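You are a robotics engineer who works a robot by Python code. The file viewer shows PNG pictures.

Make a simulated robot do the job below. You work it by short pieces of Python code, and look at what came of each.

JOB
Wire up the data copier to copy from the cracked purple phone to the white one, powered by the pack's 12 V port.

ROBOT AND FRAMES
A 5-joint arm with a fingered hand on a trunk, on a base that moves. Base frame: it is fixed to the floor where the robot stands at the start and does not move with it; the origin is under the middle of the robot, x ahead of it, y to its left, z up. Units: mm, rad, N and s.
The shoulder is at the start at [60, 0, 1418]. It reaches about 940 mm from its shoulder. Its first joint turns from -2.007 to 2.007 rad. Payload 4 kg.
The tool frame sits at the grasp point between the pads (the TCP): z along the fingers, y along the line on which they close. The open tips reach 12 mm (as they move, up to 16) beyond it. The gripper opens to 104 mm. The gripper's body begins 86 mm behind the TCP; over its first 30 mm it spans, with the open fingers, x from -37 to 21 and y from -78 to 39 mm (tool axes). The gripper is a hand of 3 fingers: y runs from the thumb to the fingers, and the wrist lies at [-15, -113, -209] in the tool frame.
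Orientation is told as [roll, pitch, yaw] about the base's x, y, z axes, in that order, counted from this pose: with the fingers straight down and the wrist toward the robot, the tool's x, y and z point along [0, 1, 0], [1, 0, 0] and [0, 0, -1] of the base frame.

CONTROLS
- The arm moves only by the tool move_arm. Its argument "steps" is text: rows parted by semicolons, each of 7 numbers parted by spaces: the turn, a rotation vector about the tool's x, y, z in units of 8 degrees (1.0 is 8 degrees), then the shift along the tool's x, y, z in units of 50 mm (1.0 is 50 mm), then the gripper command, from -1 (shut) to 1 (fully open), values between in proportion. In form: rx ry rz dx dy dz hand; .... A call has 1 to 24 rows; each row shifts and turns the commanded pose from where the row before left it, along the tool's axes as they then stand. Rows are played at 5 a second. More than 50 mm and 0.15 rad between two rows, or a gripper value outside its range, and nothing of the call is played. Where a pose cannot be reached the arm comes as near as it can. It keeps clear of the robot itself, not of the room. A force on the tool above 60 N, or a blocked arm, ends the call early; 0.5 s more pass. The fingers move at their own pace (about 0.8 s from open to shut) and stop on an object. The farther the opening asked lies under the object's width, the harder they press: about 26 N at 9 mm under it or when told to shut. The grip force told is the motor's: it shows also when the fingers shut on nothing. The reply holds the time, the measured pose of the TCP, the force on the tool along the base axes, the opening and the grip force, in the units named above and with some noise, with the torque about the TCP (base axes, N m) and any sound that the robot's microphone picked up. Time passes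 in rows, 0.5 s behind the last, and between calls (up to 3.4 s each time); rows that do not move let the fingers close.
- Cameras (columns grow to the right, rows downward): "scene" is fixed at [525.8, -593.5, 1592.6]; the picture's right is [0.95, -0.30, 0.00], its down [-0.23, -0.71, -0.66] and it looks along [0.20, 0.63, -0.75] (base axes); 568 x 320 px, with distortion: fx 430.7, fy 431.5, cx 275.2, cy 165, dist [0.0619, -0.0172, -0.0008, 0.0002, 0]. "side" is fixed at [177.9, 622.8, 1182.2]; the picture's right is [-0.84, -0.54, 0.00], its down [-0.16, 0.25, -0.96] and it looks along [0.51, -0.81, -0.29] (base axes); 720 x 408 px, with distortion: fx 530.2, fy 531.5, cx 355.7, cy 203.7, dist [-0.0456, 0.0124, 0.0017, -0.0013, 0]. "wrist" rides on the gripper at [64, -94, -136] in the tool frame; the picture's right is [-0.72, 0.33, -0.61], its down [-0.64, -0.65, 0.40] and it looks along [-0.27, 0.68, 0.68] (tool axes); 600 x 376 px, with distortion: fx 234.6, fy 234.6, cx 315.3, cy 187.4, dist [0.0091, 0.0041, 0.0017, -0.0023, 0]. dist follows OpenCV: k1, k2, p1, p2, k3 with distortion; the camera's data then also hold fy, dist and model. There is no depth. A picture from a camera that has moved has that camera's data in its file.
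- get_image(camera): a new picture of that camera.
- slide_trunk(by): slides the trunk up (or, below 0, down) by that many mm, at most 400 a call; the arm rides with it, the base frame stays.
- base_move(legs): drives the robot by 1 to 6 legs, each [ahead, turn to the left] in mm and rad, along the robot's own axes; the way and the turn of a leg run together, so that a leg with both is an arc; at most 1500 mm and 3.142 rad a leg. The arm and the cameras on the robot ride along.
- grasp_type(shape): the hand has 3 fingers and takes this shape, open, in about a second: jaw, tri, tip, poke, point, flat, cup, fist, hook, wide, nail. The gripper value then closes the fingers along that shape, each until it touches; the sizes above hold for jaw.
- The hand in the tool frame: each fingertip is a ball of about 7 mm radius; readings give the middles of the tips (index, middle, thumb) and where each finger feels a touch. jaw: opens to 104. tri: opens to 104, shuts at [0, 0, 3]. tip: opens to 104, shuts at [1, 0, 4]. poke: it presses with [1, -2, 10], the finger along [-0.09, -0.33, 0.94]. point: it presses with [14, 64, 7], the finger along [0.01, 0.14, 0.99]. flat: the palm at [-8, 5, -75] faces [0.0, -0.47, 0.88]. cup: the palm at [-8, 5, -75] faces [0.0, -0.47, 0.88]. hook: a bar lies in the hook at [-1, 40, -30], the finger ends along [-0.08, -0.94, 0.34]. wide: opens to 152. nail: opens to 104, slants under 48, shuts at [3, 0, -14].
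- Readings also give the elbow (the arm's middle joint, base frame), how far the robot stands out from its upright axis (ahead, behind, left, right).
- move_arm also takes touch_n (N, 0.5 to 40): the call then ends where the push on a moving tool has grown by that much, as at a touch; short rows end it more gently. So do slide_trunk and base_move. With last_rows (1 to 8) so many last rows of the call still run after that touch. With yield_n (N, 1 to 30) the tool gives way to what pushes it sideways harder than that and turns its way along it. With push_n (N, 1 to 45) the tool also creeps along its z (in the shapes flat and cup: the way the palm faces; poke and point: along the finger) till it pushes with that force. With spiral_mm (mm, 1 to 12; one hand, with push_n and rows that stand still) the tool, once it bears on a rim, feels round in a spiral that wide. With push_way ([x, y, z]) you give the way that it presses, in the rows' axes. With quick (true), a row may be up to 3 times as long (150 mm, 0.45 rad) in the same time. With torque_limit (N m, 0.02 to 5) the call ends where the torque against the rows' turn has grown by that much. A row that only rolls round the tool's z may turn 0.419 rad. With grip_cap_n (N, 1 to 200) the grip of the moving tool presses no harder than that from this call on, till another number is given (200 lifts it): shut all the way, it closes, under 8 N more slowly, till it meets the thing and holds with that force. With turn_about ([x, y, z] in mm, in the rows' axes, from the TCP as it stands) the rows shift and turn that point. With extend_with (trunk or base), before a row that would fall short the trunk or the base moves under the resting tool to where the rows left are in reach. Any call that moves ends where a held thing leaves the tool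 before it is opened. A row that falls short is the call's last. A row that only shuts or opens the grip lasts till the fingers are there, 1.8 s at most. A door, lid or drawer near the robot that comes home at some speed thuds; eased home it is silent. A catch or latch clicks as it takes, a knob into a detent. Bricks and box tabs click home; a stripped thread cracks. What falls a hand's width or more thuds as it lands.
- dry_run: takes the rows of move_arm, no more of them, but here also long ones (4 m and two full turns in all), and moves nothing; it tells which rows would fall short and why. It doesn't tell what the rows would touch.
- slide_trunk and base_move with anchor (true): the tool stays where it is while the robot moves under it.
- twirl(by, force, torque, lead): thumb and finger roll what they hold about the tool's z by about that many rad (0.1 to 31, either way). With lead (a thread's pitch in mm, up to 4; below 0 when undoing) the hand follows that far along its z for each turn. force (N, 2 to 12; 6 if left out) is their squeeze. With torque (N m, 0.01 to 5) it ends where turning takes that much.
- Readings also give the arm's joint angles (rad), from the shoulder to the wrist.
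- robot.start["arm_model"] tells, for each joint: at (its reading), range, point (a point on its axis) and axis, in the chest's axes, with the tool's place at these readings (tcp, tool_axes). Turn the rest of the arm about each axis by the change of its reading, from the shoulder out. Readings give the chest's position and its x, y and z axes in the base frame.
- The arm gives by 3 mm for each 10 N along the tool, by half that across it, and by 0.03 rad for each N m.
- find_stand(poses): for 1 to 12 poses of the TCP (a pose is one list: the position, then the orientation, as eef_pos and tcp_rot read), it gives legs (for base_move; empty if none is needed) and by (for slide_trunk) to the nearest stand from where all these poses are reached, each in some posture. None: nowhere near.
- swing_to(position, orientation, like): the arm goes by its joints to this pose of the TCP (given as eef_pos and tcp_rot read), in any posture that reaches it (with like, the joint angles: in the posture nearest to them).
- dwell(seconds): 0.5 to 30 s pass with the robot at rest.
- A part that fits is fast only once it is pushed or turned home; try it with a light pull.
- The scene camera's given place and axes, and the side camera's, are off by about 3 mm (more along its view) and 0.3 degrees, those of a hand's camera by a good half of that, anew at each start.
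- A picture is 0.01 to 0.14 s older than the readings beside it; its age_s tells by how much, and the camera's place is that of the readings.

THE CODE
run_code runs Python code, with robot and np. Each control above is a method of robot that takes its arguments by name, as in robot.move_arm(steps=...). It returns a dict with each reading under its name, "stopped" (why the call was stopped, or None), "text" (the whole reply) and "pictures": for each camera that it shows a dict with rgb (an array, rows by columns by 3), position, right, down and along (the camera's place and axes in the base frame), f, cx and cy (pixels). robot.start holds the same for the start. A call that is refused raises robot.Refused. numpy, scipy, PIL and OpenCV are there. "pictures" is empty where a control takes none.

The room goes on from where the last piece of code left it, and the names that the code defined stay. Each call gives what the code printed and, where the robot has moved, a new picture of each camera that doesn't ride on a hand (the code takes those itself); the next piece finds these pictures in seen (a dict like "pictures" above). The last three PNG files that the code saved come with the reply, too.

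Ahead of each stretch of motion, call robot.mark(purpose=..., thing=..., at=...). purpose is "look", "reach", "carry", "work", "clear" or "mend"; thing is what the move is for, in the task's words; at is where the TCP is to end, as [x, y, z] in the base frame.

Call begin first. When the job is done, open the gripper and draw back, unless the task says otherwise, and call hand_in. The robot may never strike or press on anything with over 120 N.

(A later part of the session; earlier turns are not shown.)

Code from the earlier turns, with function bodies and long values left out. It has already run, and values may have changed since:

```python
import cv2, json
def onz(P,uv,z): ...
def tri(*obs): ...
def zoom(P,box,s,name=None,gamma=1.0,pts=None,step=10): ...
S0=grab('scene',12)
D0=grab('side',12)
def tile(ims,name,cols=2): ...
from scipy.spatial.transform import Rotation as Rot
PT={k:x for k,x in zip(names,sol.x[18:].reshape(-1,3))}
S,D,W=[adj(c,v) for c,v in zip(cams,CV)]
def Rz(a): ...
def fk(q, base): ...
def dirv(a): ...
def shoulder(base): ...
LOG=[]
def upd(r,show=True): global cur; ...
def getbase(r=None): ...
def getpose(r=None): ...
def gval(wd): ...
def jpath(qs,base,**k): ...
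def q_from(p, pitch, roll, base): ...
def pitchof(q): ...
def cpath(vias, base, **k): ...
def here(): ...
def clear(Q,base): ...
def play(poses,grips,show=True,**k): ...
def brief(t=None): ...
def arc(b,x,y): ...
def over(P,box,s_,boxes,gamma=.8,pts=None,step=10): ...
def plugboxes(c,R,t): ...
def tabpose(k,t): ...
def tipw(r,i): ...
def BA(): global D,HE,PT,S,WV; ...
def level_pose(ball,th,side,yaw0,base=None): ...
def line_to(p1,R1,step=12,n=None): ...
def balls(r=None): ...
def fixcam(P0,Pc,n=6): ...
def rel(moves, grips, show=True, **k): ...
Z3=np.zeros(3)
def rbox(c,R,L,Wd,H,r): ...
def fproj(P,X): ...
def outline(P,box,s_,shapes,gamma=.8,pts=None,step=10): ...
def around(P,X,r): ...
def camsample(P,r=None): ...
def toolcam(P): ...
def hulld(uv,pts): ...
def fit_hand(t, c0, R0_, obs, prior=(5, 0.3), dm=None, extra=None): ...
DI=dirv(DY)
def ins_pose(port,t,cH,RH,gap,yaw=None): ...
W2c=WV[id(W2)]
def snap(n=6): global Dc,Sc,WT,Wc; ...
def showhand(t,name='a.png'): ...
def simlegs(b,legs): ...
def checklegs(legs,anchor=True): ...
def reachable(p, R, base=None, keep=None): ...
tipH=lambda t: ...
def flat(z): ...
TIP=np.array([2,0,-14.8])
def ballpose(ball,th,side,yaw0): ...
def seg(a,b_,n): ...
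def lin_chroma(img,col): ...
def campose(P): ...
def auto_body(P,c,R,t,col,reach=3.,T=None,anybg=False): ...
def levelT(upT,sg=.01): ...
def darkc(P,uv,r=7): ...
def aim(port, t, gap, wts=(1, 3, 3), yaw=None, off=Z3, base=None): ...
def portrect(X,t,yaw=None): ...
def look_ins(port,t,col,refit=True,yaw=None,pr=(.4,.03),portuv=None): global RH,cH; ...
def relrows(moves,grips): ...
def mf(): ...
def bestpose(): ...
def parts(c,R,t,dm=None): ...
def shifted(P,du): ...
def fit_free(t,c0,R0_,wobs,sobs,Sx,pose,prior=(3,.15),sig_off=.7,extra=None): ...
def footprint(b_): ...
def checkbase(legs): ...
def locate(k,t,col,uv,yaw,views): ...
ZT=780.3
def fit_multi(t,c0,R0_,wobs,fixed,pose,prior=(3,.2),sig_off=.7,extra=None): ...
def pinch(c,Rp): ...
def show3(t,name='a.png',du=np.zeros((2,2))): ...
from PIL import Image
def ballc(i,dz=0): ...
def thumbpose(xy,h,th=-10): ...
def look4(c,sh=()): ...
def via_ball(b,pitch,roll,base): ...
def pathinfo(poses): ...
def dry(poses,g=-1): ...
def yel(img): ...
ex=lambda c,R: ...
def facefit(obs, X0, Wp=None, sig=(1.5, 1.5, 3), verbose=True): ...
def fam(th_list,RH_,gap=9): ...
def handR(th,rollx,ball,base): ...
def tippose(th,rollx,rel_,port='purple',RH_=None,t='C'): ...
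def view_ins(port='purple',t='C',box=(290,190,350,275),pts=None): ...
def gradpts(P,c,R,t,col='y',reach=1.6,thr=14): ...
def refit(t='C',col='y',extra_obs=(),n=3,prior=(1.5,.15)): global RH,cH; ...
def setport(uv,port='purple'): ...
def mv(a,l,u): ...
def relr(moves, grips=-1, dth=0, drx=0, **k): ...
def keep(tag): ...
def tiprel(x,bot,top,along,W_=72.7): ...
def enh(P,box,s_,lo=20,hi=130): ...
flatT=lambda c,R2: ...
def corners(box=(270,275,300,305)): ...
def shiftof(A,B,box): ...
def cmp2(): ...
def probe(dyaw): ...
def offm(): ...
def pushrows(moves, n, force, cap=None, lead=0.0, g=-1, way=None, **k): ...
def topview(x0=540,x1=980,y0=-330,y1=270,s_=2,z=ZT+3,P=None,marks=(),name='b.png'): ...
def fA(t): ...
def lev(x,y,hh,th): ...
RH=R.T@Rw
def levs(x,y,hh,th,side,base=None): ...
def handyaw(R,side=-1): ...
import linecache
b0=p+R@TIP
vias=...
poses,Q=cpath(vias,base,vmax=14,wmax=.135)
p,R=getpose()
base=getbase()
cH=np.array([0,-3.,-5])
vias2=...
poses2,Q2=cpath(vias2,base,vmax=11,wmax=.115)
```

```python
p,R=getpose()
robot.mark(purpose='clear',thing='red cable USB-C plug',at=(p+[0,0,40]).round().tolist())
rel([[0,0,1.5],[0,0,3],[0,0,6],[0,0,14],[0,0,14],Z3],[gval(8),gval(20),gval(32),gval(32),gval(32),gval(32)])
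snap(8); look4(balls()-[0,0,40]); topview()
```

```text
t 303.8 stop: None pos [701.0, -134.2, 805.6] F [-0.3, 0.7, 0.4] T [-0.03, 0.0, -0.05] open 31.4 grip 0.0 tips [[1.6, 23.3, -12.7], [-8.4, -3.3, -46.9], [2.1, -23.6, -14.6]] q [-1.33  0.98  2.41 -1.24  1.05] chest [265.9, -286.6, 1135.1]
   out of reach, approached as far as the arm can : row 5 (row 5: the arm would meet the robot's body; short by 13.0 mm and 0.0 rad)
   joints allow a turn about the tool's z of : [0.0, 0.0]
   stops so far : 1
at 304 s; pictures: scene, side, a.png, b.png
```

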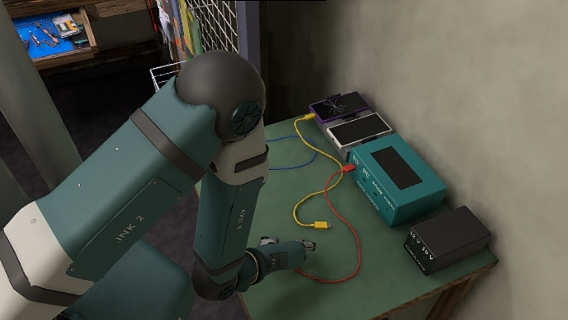

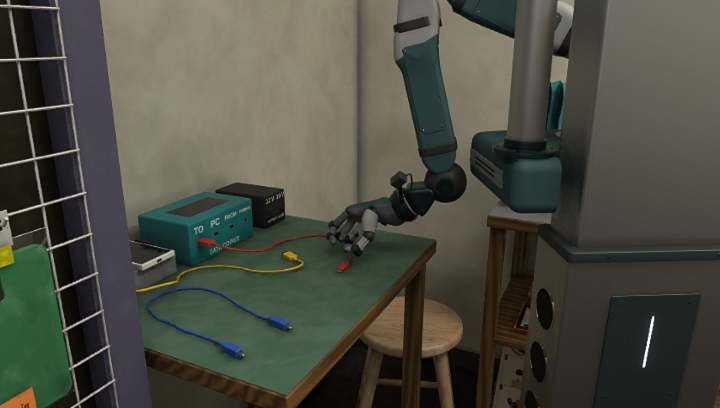

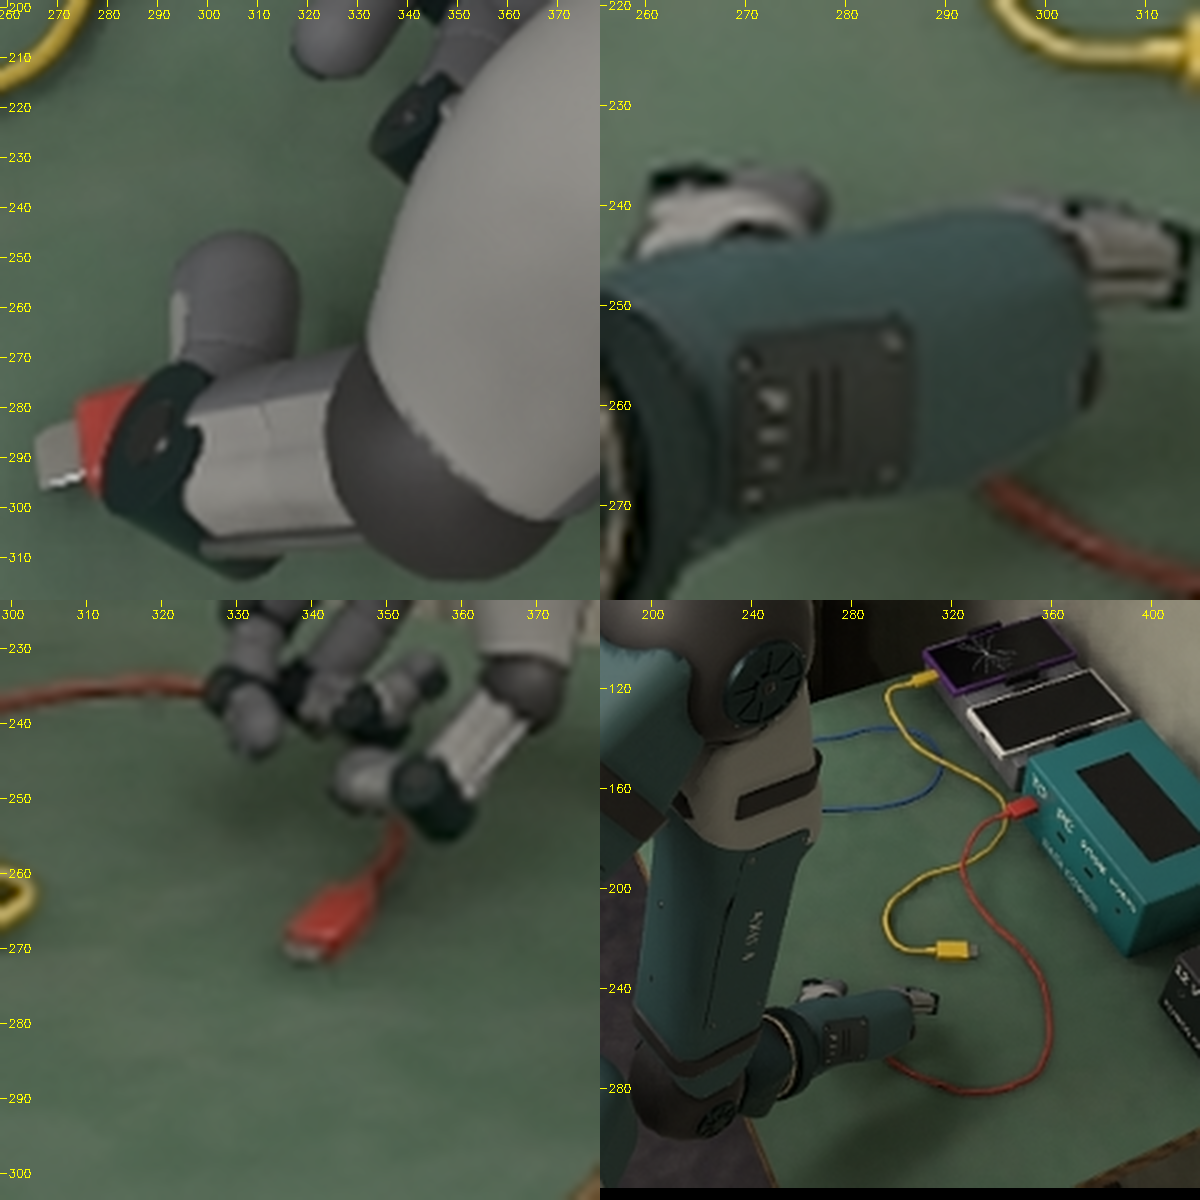

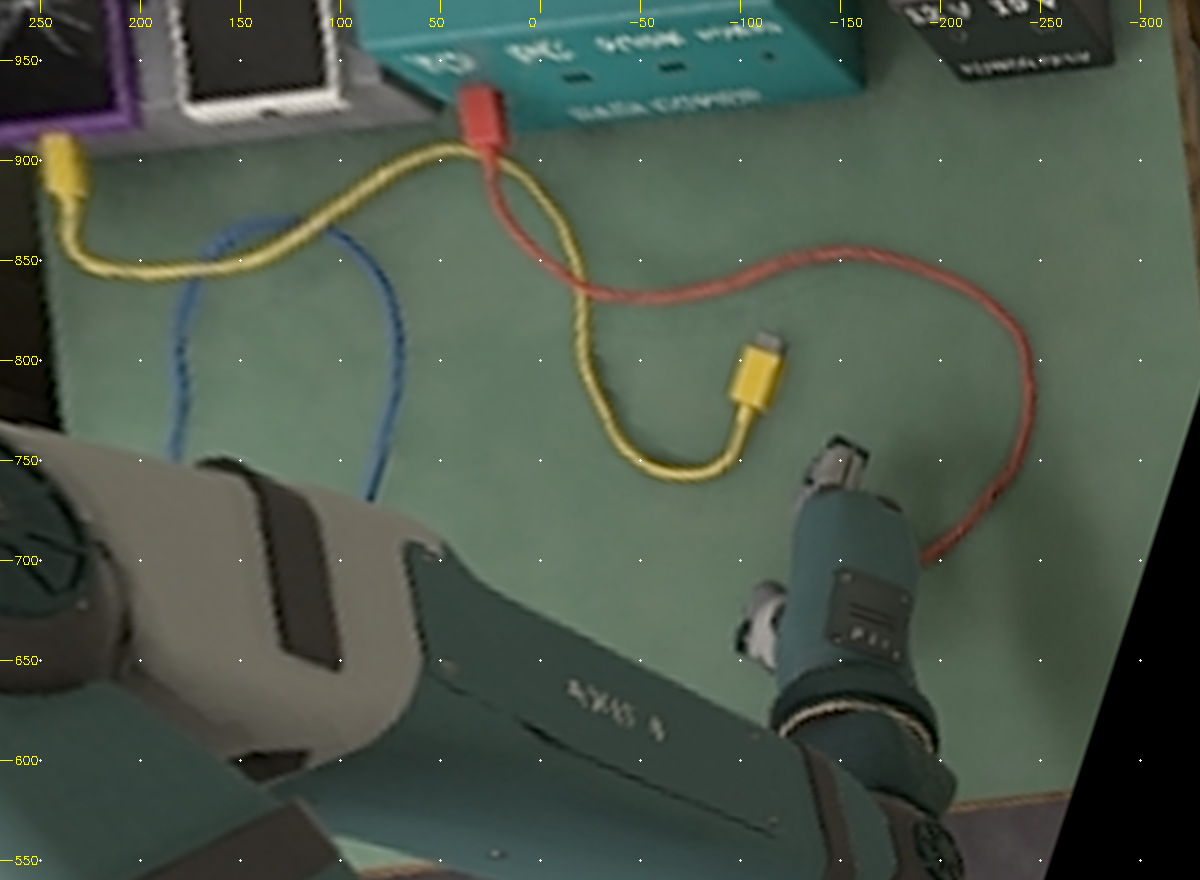

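```python
snap(12)
c=onz(Dc,(342,266),ZT+3.5); Rw=Rz(np.radians(100))
for it in range(4):
    obs=[(P,None,0,gradpts(P,c,Rw,'C','r',reach=2.5),.6) for P in (Dc,Wc)]; obs=[o for o in obs if len(o[3])>3]
    c,Rw=fit_hand('C',c,Rw,obs,prior=(4,.3),extra=flat(ZT+3.5))
print(c,np.degrees(np.arctan2(Rw[1,0],Rw[0,0])),cur['time']); look4(c,parts(c,Rw,'C'))
BL=(299,521,.375,1092)
for nm,ball,ths in(('white0',PT['white']-34*DI,(45,50,55,60)),('white1',PT['white']-19*DI,(45,50,55,60)),('FROM',PT['FROM']-22*DI,(30,35,40,45)),('yA',np.array([786,-109,788.]),(25,35,45)),('rC',c+[0,0,4.5],(-55,-45,-35,-25))):
    for th in ths:
        v=levs(ball[0],ball[1],ball[2]-ZT,th,-1,BL); q=q_from(*v,BL); p,R,js=fk(q,BL)
        print(nm,th,'yaw',round(handyaw(R),1),'q',q,'wrist',js[3].round(),'post',clear(q[None],BL)[0])
```

```text
fit [ 0.31 -2.67  0.  ] [ 0.02 -0.01  8.02] sd [0.54 0.92 0.15] [0.17 0.17 2.42] rms 1.39
fit [-0.39  1.57 -0.01] [-0.    0.01 -6.32] sd [0.52 0.89 0.15] [0.17 0.17 2.69] rms 1.34
fit [ 0.08 -0.07  0.  ] [ 0.   -0.01  4.6 ] sd [0.53 0.84 0.15] [0.17 0.17 2.35] rms 1.41
fit [-0.03  1.06 -0.  ] [-0.    0.   -1.84] sd [0.53 0.95 0.15] [0.17 0.17 2.57] rms 1.43
[ 679.22 -124.53  783.79] 104.45969372250326 303.8
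white0 45 yaw 3.2 q [ 1.14  0.98  1.69 -0.5   1.03] wrist [714. 200. 950.] post 2
white0 50 yaw 0.9 q [ 1.14  1.    1.71 -0.6   1.1 ] wrist [708. 206. 937.] post 2
white0 55 yaw -1.0 q [ 1.14  1.03  1.72 -0.7   1.17] wrist [703. 211. 922.] post 2
white0 60 yaw -2.6 q [ 1.14  1.06  1.72 -0.8   1.24] wrist [698. 216. 907.] post 2
white1 45 yaw 4.1 q [ 1.12  1.    1.65 -0.48  1.03] wrist [727. 199. 950.] post -5
white1 50 yaw 1.8 q [ 1.12  1.02  1.67 -0.57  1.1 ] wrist [721. 205. 937.] post -6
white1 55 yaw -0.1 q [ 1.12  1.04  1.68 -0.67  1.17] wrist [716. 210. 922.] post -6
white1 60 yaw -1.6 q [ 1.12  1.07  1.68 -0.77  1.24] wrist [711. 215. 907.] post -6
FROM 30 yaw 5.0 q [1.27 1.49 0.46 0.38 0.76] wrist [782.   8. 985.] post 65
FROM 35 yaw 1.3 q [1.27 1.44 0.6  0.24 0.86] wrist [775.  15. 974.] post 65
FROM 40 yaw -1.9 q [1.27 1.4  0.7  0.12 0.95] wrist [769.  23. 963.] post 65
FROM 45 yaw -4.6 q [1.27 1.39 0.77 0.01 1.03] wrist [763.  30. 950.] post 65
yA 25 yaw 2.0 q [1.4  1.28 0.97 0.12 0.66] wrist [684.   1. 957.] post 121
yA 35 yaw -6.1 q [ 1.4   1.27  1.08 -0.06  0.86] wrist [673.  17. 937.] post 121
yA 45 yaw -12.0 q [ 1.4   1.27  1.16 -0.26  1.03] wrist [663.  33. 913.] post 121
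rC -55 yaw 74.7 q [ 1.47  1.18  1.38 -0.51 -1.17] wrist [609.  50. 914.] post 151
rC -45 yaw 70.2 q [ 1.47  1.16  1.32 -0.31 -1.03] wrist [615.  32. 938.] post 152
rC -35 yaw 63.9 q [ 1.48  1.16  1.24 -0.12 -0.86] wrist [620.  13. 957.] post 155
rC -25 yaw 55.4 q [ 1.49  1.17  1.15  0.05 -0.66] wrist [624.  -5. 972.] post 159
at 304 s; pictures: a.png
```

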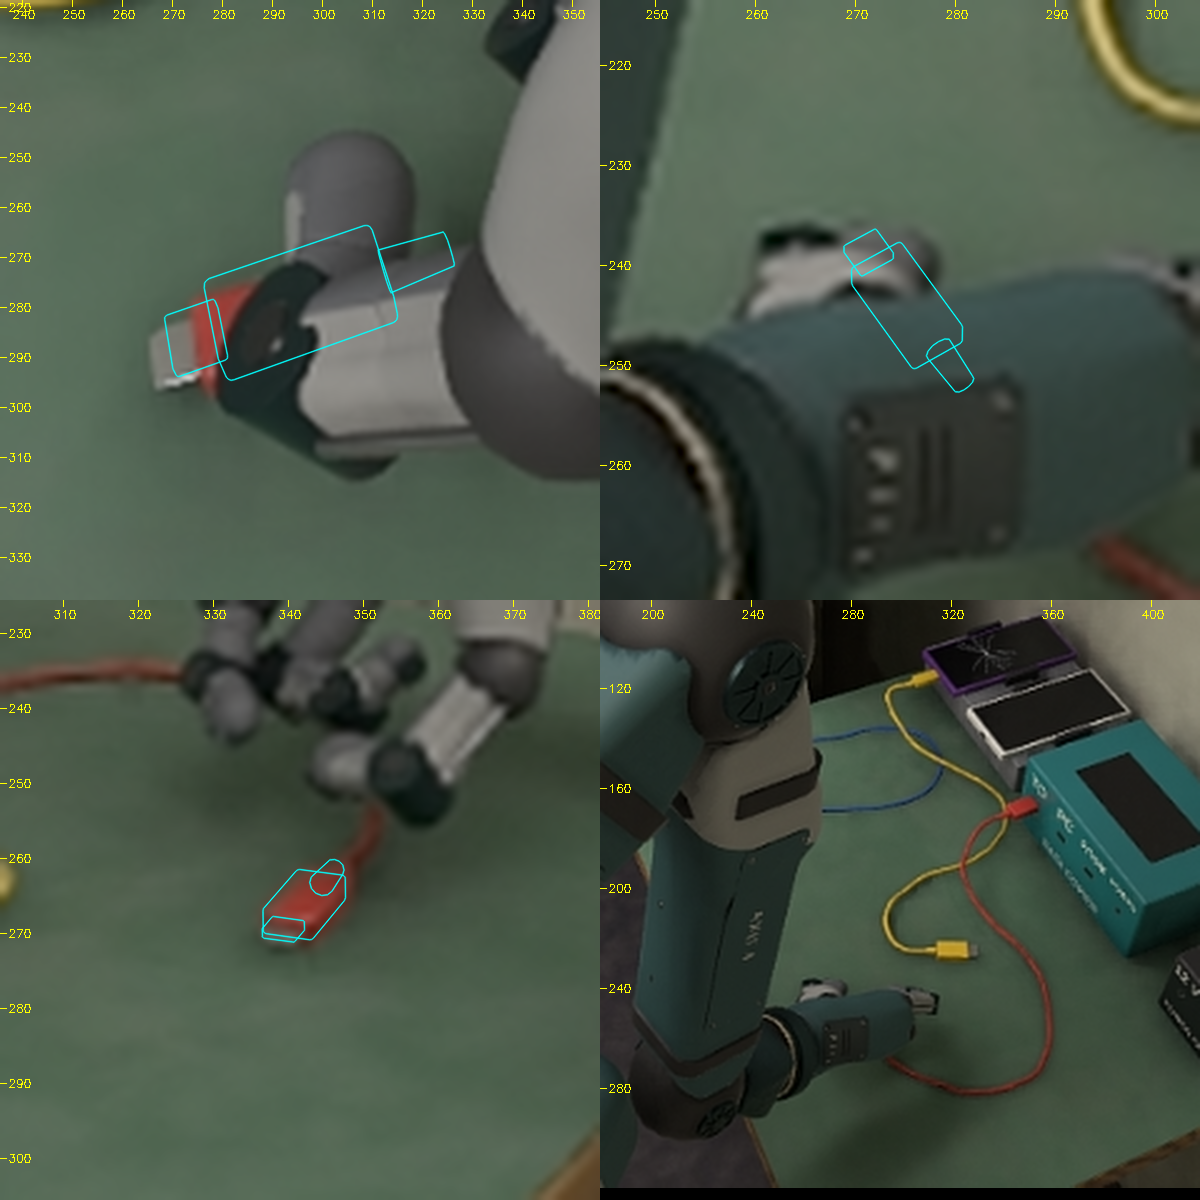

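```python
cR=c.copy(); yawR=np.radians(102); Rr=Rz(yawR)
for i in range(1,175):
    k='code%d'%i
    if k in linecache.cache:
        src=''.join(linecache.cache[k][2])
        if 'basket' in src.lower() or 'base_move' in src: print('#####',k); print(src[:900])
for i,r_ in enumerate(LOG):
    if 55<r_['time']<125 and i>0 and abs(r_['robot x, y, heading'][2]-LOG[i-1]['robot x, y, heading'][2])>.1: print(LOG[i-1]['time'],r_['time'],r_['robot x, y, heading'])
zoom(S0,(0,0,300,200),4,'a.png',gamma=.7,step=20); zoom(D0,(0,0,720,408),1.7,'b.png',gamma=.7,step=50)
```

```text
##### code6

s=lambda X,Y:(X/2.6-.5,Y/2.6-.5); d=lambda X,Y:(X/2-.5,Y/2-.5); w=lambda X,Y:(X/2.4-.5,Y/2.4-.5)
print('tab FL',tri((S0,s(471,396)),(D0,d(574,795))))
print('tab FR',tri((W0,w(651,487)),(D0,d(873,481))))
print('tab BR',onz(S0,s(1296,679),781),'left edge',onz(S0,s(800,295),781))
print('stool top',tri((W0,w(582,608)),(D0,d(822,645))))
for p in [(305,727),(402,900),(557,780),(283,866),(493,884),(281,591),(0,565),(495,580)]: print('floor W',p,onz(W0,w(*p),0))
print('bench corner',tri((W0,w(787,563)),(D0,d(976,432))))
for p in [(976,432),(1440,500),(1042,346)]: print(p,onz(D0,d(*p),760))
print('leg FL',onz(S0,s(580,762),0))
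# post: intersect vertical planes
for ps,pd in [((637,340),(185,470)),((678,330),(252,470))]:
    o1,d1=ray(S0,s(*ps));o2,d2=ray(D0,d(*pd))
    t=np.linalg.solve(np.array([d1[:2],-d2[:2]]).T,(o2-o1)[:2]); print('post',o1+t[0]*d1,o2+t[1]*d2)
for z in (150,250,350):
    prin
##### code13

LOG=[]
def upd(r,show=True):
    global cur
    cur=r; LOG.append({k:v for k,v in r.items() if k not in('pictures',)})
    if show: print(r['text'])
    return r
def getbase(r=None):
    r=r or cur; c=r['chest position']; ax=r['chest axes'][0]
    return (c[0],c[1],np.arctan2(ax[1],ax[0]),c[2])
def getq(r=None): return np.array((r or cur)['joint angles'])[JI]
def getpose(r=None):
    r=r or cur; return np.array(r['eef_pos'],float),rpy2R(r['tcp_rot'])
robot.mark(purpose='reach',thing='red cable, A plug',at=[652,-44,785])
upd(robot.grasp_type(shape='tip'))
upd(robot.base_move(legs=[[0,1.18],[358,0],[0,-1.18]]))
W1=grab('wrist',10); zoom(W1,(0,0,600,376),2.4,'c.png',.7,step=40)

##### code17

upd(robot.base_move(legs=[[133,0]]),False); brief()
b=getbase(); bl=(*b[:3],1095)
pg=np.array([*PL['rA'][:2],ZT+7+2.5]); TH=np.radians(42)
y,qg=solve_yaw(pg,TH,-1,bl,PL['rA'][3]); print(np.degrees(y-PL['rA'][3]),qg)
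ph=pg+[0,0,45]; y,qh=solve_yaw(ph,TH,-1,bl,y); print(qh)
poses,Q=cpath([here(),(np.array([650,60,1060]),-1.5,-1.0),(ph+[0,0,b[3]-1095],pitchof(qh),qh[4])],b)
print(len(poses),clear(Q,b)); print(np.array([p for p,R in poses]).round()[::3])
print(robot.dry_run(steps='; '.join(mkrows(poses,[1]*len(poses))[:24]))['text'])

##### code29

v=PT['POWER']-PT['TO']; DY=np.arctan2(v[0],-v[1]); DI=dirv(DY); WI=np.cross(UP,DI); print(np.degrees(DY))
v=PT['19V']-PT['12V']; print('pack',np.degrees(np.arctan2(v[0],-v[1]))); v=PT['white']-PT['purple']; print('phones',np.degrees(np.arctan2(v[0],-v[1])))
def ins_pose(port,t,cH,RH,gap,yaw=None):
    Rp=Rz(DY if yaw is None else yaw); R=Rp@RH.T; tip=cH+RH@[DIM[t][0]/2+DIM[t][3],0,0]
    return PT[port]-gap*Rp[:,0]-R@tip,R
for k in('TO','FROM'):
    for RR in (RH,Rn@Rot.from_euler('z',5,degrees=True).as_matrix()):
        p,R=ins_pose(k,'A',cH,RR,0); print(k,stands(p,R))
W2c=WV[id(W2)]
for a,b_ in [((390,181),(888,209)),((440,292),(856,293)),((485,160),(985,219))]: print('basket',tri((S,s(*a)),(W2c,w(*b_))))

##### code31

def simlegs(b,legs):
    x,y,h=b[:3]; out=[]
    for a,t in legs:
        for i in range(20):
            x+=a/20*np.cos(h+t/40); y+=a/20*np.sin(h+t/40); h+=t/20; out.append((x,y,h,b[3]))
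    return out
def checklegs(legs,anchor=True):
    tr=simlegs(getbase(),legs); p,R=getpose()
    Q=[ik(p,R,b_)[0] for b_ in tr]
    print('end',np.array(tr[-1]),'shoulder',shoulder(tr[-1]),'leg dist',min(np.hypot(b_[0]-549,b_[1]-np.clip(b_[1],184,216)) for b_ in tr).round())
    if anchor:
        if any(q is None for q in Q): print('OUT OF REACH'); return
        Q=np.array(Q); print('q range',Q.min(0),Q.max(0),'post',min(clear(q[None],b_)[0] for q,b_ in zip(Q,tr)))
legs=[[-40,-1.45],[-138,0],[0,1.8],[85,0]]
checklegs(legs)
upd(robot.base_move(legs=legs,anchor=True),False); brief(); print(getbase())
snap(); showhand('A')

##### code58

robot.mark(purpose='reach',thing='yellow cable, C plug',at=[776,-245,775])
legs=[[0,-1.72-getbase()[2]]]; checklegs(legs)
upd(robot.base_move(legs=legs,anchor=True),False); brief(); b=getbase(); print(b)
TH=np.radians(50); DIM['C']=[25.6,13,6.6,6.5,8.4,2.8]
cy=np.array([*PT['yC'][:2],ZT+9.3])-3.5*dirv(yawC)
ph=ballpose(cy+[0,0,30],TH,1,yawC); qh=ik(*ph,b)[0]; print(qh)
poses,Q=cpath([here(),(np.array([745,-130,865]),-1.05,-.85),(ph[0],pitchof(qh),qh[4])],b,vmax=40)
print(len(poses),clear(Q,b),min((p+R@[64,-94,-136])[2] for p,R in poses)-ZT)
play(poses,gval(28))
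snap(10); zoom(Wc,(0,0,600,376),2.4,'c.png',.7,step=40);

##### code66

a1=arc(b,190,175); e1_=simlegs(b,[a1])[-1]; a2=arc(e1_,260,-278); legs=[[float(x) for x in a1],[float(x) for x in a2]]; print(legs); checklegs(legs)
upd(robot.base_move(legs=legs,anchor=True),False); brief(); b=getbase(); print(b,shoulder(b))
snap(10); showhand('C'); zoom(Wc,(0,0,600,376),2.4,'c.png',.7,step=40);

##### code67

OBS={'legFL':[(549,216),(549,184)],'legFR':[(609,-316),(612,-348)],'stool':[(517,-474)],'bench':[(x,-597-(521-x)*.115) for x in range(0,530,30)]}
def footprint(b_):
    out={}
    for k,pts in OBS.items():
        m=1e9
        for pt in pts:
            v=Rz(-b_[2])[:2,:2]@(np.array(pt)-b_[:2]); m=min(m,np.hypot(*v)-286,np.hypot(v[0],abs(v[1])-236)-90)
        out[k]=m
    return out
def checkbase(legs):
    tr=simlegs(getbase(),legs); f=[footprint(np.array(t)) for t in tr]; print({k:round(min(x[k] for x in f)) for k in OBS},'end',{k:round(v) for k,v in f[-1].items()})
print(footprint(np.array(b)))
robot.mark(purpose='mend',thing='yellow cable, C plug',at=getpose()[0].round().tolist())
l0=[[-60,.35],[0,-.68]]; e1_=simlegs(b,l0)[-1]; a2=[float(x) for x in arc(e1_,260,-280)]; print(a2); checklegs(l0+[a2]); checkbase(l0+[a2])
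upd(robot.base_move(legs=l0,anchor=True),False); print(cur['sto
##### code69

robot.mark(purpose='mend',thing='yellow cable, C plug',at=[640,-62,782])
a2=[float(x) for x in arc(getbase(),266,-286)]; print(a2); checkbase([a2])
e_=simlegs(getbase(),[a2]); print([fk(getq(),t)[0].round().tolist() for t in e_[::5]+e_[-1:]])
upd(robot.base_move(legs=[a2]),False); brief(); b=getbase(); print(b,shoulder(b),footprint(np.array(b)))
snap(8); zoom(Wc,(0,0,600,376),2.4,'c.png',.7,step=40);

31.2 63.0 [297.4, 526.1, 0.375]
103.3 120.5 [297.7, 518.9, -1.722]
at 304 s; pictures: a.png, b.png
```

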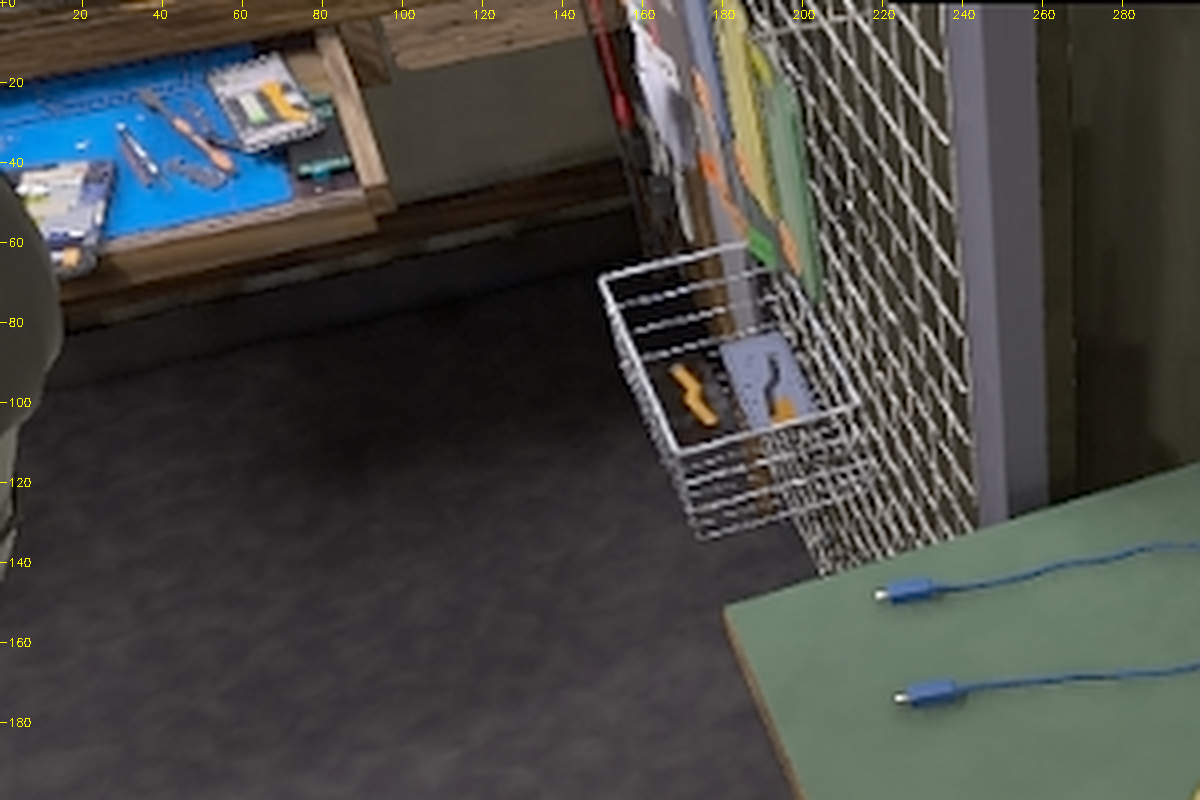

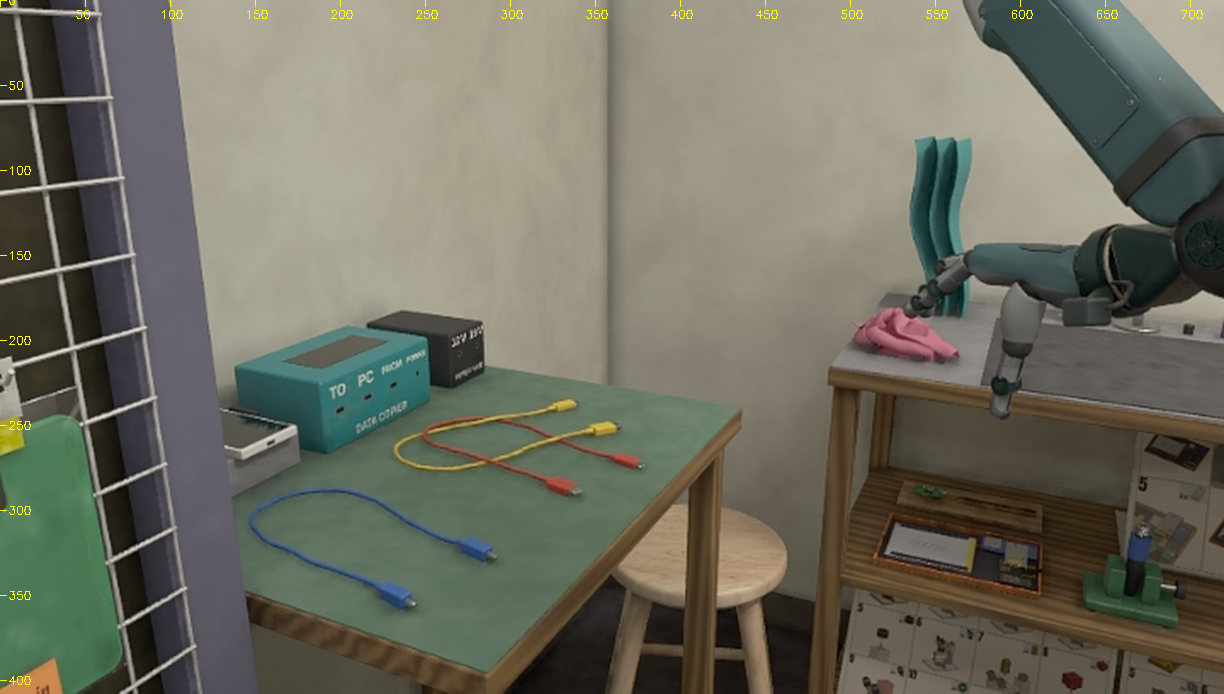

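```python
s_=lambda X,Y:(X/2.6-.5,Y/2.6-.5); w_=lambda X,Y:(X/2.4-.5,Y/2.4-.5)
for a,b_ in [((390,181),(888,209)),((440,292),(856,293)),((485,160),(985,219))]: print('basket',tri((S,s_(*a)),(W2c,w_(*b_))))
b=getbase(); Rb=Rz(b[2]); B0=np.array([b[0],b[1],0])
# overlay a trial column and chest box on the side picture
def boxpts(x0,x1,hw,z0,z1): return np.array([B0+Rb@[x,y,z] for x in(x0,x1) for y in(-hw,hw) for z in(z0,z1)])
im=zoom(Dc,(400,0,720,408),2.6,gamma=.7,step=50)
for x in(-250,-200,-150,-100,-50,0,50,100,150):
    for y in(100,150):
        u=(fproj(Dc,np.array([B0+Rb@[x,y,z] for z in(700,980)]))-[400,0]+.5)*2.6
        cv2.line(im,tuple(u[0].astype(int)),tuple(u[1].astype(int)),(255,0,255) if y==150 else (0,255,255),1); cv2.putText(im,str(x),tuple(u[1 if y==150 else 0].astype(int)),0,.4,(255,255,0),1)
Image.fromarray(im).save('a.png'); zoom(Sc,(0,0,568,320),2,'b.png',gamma=.7,step=50);
```

```text
basket (array([492.87, 853.83, 603.45]), [[-0.2, 0.2], [0.2, -0.1]])
basket (array([520.81, 632.58, 562.2 ]), [[-0.9, 1.5], [1.6, -0.9]])
basket (array([641.86, 847.24, 620.07]), [[2.1, -1.3], [-2.6, 0.4]])
at 304 s; pictures: a.png, b.png
```

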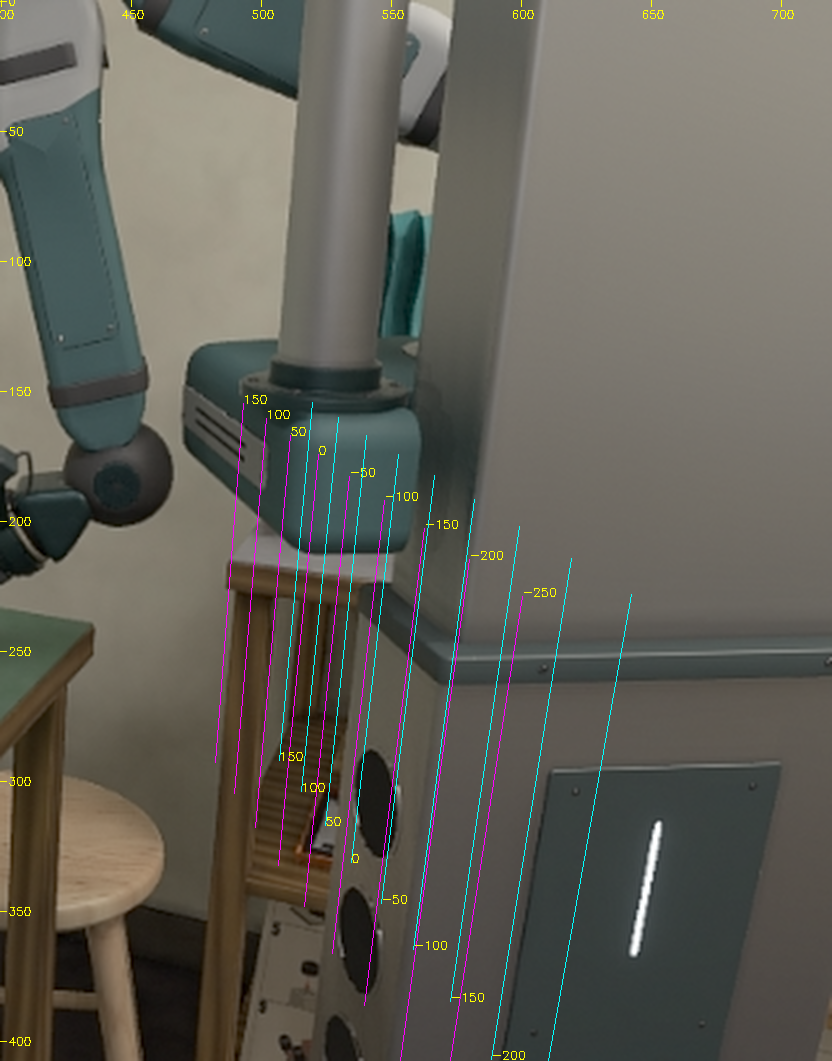

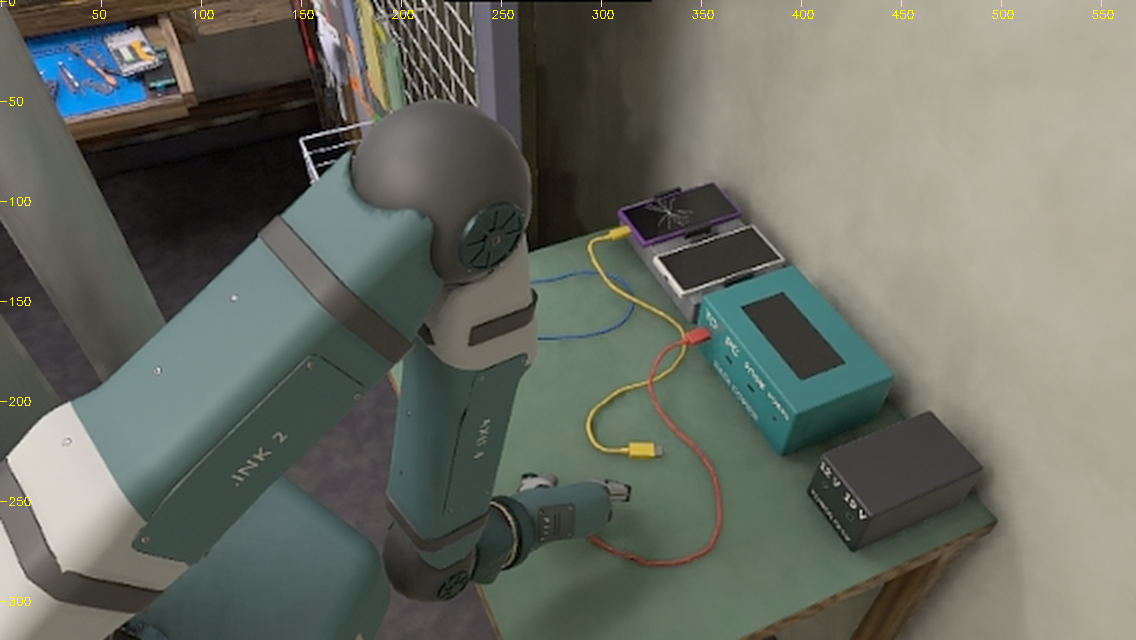

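```python
b=getbase()
a1=arc(b,245,385); e1_=simlegs(b,[a1])[-1]; a2=arc(e1_,297,552); legs=[[float(x) for x in a1],[float(x) for x in a2]]; print(legs); checklegs(legs,False); checkbase(legs)
tr=simlegs(b,legs); BL=(*tr[-1][:3],1060)
print('column corner max x',max((np.array(t[:2])+Rz(t[2])[:2,:2]@[-215,140])[0] for t in tr[15:]))
for nm,ball,ths in(('white0',PT['white']-34*DI,(50,55,60)),('white1',PT['white']-19*DI,(50,55,60)),('FROM',PT['FROM']-22*DI,(35,40,45,50)),('yA',np.array([786,-109,788.]),(35,45,50)),('rC',cR+[0,0,4.5],(-55,-45,-35,-25))):
    for th in ths:
        v=levs(ball[0],ball[1],ball[2]-ZT,th,-1,BL); q=q_from(*v,BL); p,R,js=fk(q,BL)
        print(nm,th,'yaw',round(handyaw(R),1),'q',q,'wrist',js[3].round(),'post',clear(q[None],BL)[0])
sh=shoulder(b); tgt=sh+490*dirv(b[2]+.72); tgt[2]=945
h=here(); poses,Q=cpath([h,(h[0]+[25,-25,55],-.75,h[2]),(tgt,-.95,1.05)],b); print(len(poses),Q[-1]); dry(poses)
print([fk(Q[-1],t)[0].round().tolist() for t in tr[::4]+tr[-1:]], min(clear(Q[-1:],t)[0] for t in tr))
```

```text
[[-712.1007562072052, -1.1736996742655492], [-176.70688452345368, 0.5073963908889567]]
end [ 297.    552.     -1.62 1135.1 ] shoulder [ 294.1   492.07 1135.2 ] leg dist 348.0
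{'legFL': 22, 'legFR': 82, 'stool': 61, 'bench': 83} end {'legFL': 134, 'legFR': 636, 'stool': 763, 'bench': 881}
column corner max x 482.61404270387027
white0 50 yaw 7.4 q [-0.97  0.95  1.68 -0.52  1.1 ] wrist [697. 187. 937.] post 26
white0 55 yaw 5.5 q [-0.97  0.97  1.69 -0.62  1.17] wrist [691. 192. 922.] post 26
white0 60 yaw 3.9 q [-0.97  1.    1.7  -0.72  1.24] wrist [686. 196. 907.] post 26
white1 50 yaw 8.2 q [-0.99  0.97  1.63 -0.49  1.1 ] wrist [710. 186. 937.] post 20
white1 55 yaw 6.3 q [-0.99  0.99  1.64 -0.59  1.17] wrist [704. 191. 922.] post 19
white1 60 yaw 4.8 q [-0.99  1.02  1.65 -0.69  1.24] wrist [699. 195. 907.] post 19
FROM 35 yaw 6.7 q [-0.82  1.39  0.61  0.29  0.86] wrist [766.   3. 974.] post 101
FROM 40 yaw 3.5 q [-0.81  1.35  0.71  0.17  0.95] wrist [759.  10. 963.] post 101
FROM 45 yaw 0.7 q [-0.81  1.33  0.79  0.05  1.03] wrist [752.  16. 950.] post 101
FROM 50 yaw -1.5 q [-0.82  1.33  0.85 -0.06  1.1 ] wrist [747.  22. 937.] post 101
yA 35 yaw -0.3 q [-0.69  1.18  1.16 -0.05  0.86] wrist [661.   5. 937.] post 156
yA 45 yaw -6.2 q [-0.69  1.18  1.24 -0.25  1.03] wrist [650.  20. 913.] post 156
yA 50 yaw -8.5 q [-0.69  1.19  1.26 -0.35  1.1 ] wrist [645.  27. 900.] post 156
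rC -55 yaw 80.8 q [-0.63  1.07  1.5  -0.52 -1.17] wrist [591.  41. 914.] post 183
rC -45 yaw 76.3 q [-0.63  1.05  1.44 -0.32 -1.03] wrist [599.  24. 938.] post 186
rC -35 yaw 70.0 q [-0.62  1.05  1.36 -0.13 -0.86] wrist [606.   6. 957.] post 189
rC -25 yaw 61.5 q [-0.61  1.06  1.28  0.04 -0.66] wrist [611. -12. 972.] post 192
10 [-0.64  0.38  2.29 -0.14  1.05]
dry ok
[[747.0, -449.0, 945.0], [628.0, -432.0, 945.0], [516.0, -387.0, 945.0], [418.0, -318.0, 945.0], [338.0, -228.0, 945.0], [312.0, -140.0, 945.0], [382.0, -100.0, 945.0], [447.0, -53.0, 945.0], [507.0, 1.0, 945.0], [562.0, 60.0, 945.0], [599.0, 109.0, 945.0]] 138
at 304 s; pictures: scene, side
```

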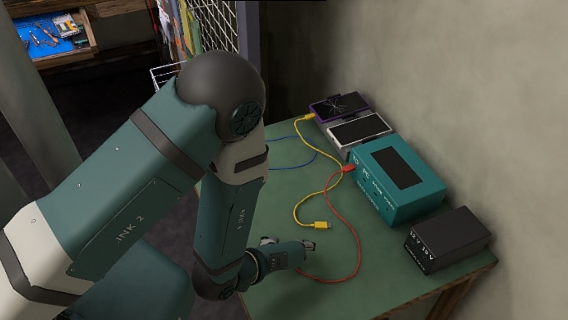

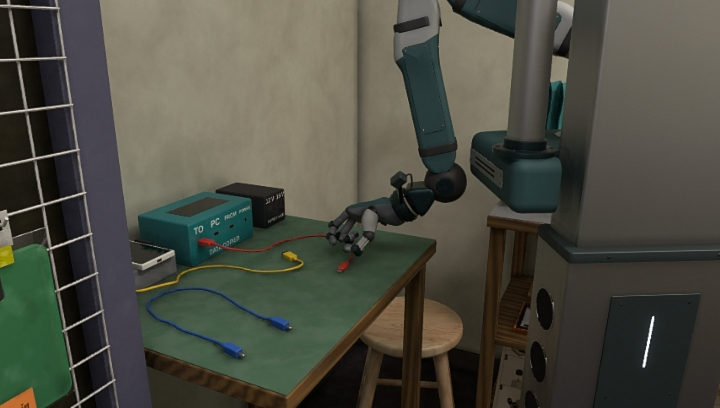

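```python
robot.mark(purpose='reach',thing='yellow cable USB-A plug',at=[797,-110,780])
play(poses,gval(34))
if not cur['stopped']:
    upd(robot.base_move(legs=legs),False); brief(); b=getbase(); print(b,shoulder(b),footprint(np.array(b)))
    snap(10); topview(); zoom(Wc,(0,0,600,376),2,'a.png',.7,step=40)
```

```text
t 306.4 stop: None pos [777.9, -448.7, 945.4] F [0.1, 0.5, -0.4] T [-0.01, 0.03, -0.01] open 33.6 grip 0.0 tips [[2.3, 23.6, -13.4], [-8.4, -3.3, -46.9], [2.1, -25.2, -14.5]] q [-0.64  0.37  2.29 -0.14  1.05] chest [265.9, -286.5, 1135.1]
   joints allow a turn about the tool's z of : [0.0, 0.0]
   stops so far : 1
   err [ 0.46 -0.13  0.4 ] [-0.03  0.02  0.04]
t 312.0 stop: None pos [598.7, 106.5, 947.1] F [0.9, 0.9, -1.0] T [0.0, -0.02, -0.03] open 33.6 grip 0.1 tips [[2.3, 23.6, -13.4], [-8.4, -3.3, -46.9], [2.1, -25.2, -14.5]] q [-0.64  0.37  2.29 -0.14  1.05] chest [304.5, 555.2, 1134.9]
   stops so far : 1
   cut short : leg 1
(304.5, 555.2, np.float64(-1.6365462744648218), 1134.9) [ 300.56  495.33 1135.  ] {'legFL': np.float64(132.13501408038059), 'legFR': np.float64(636.8811895363347), 'stool': np.float64(764.9086021153314), 'bench': np.float64(883.4516592082805)}
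at 312 s; pictures: scene, side, b.png, a.png
```

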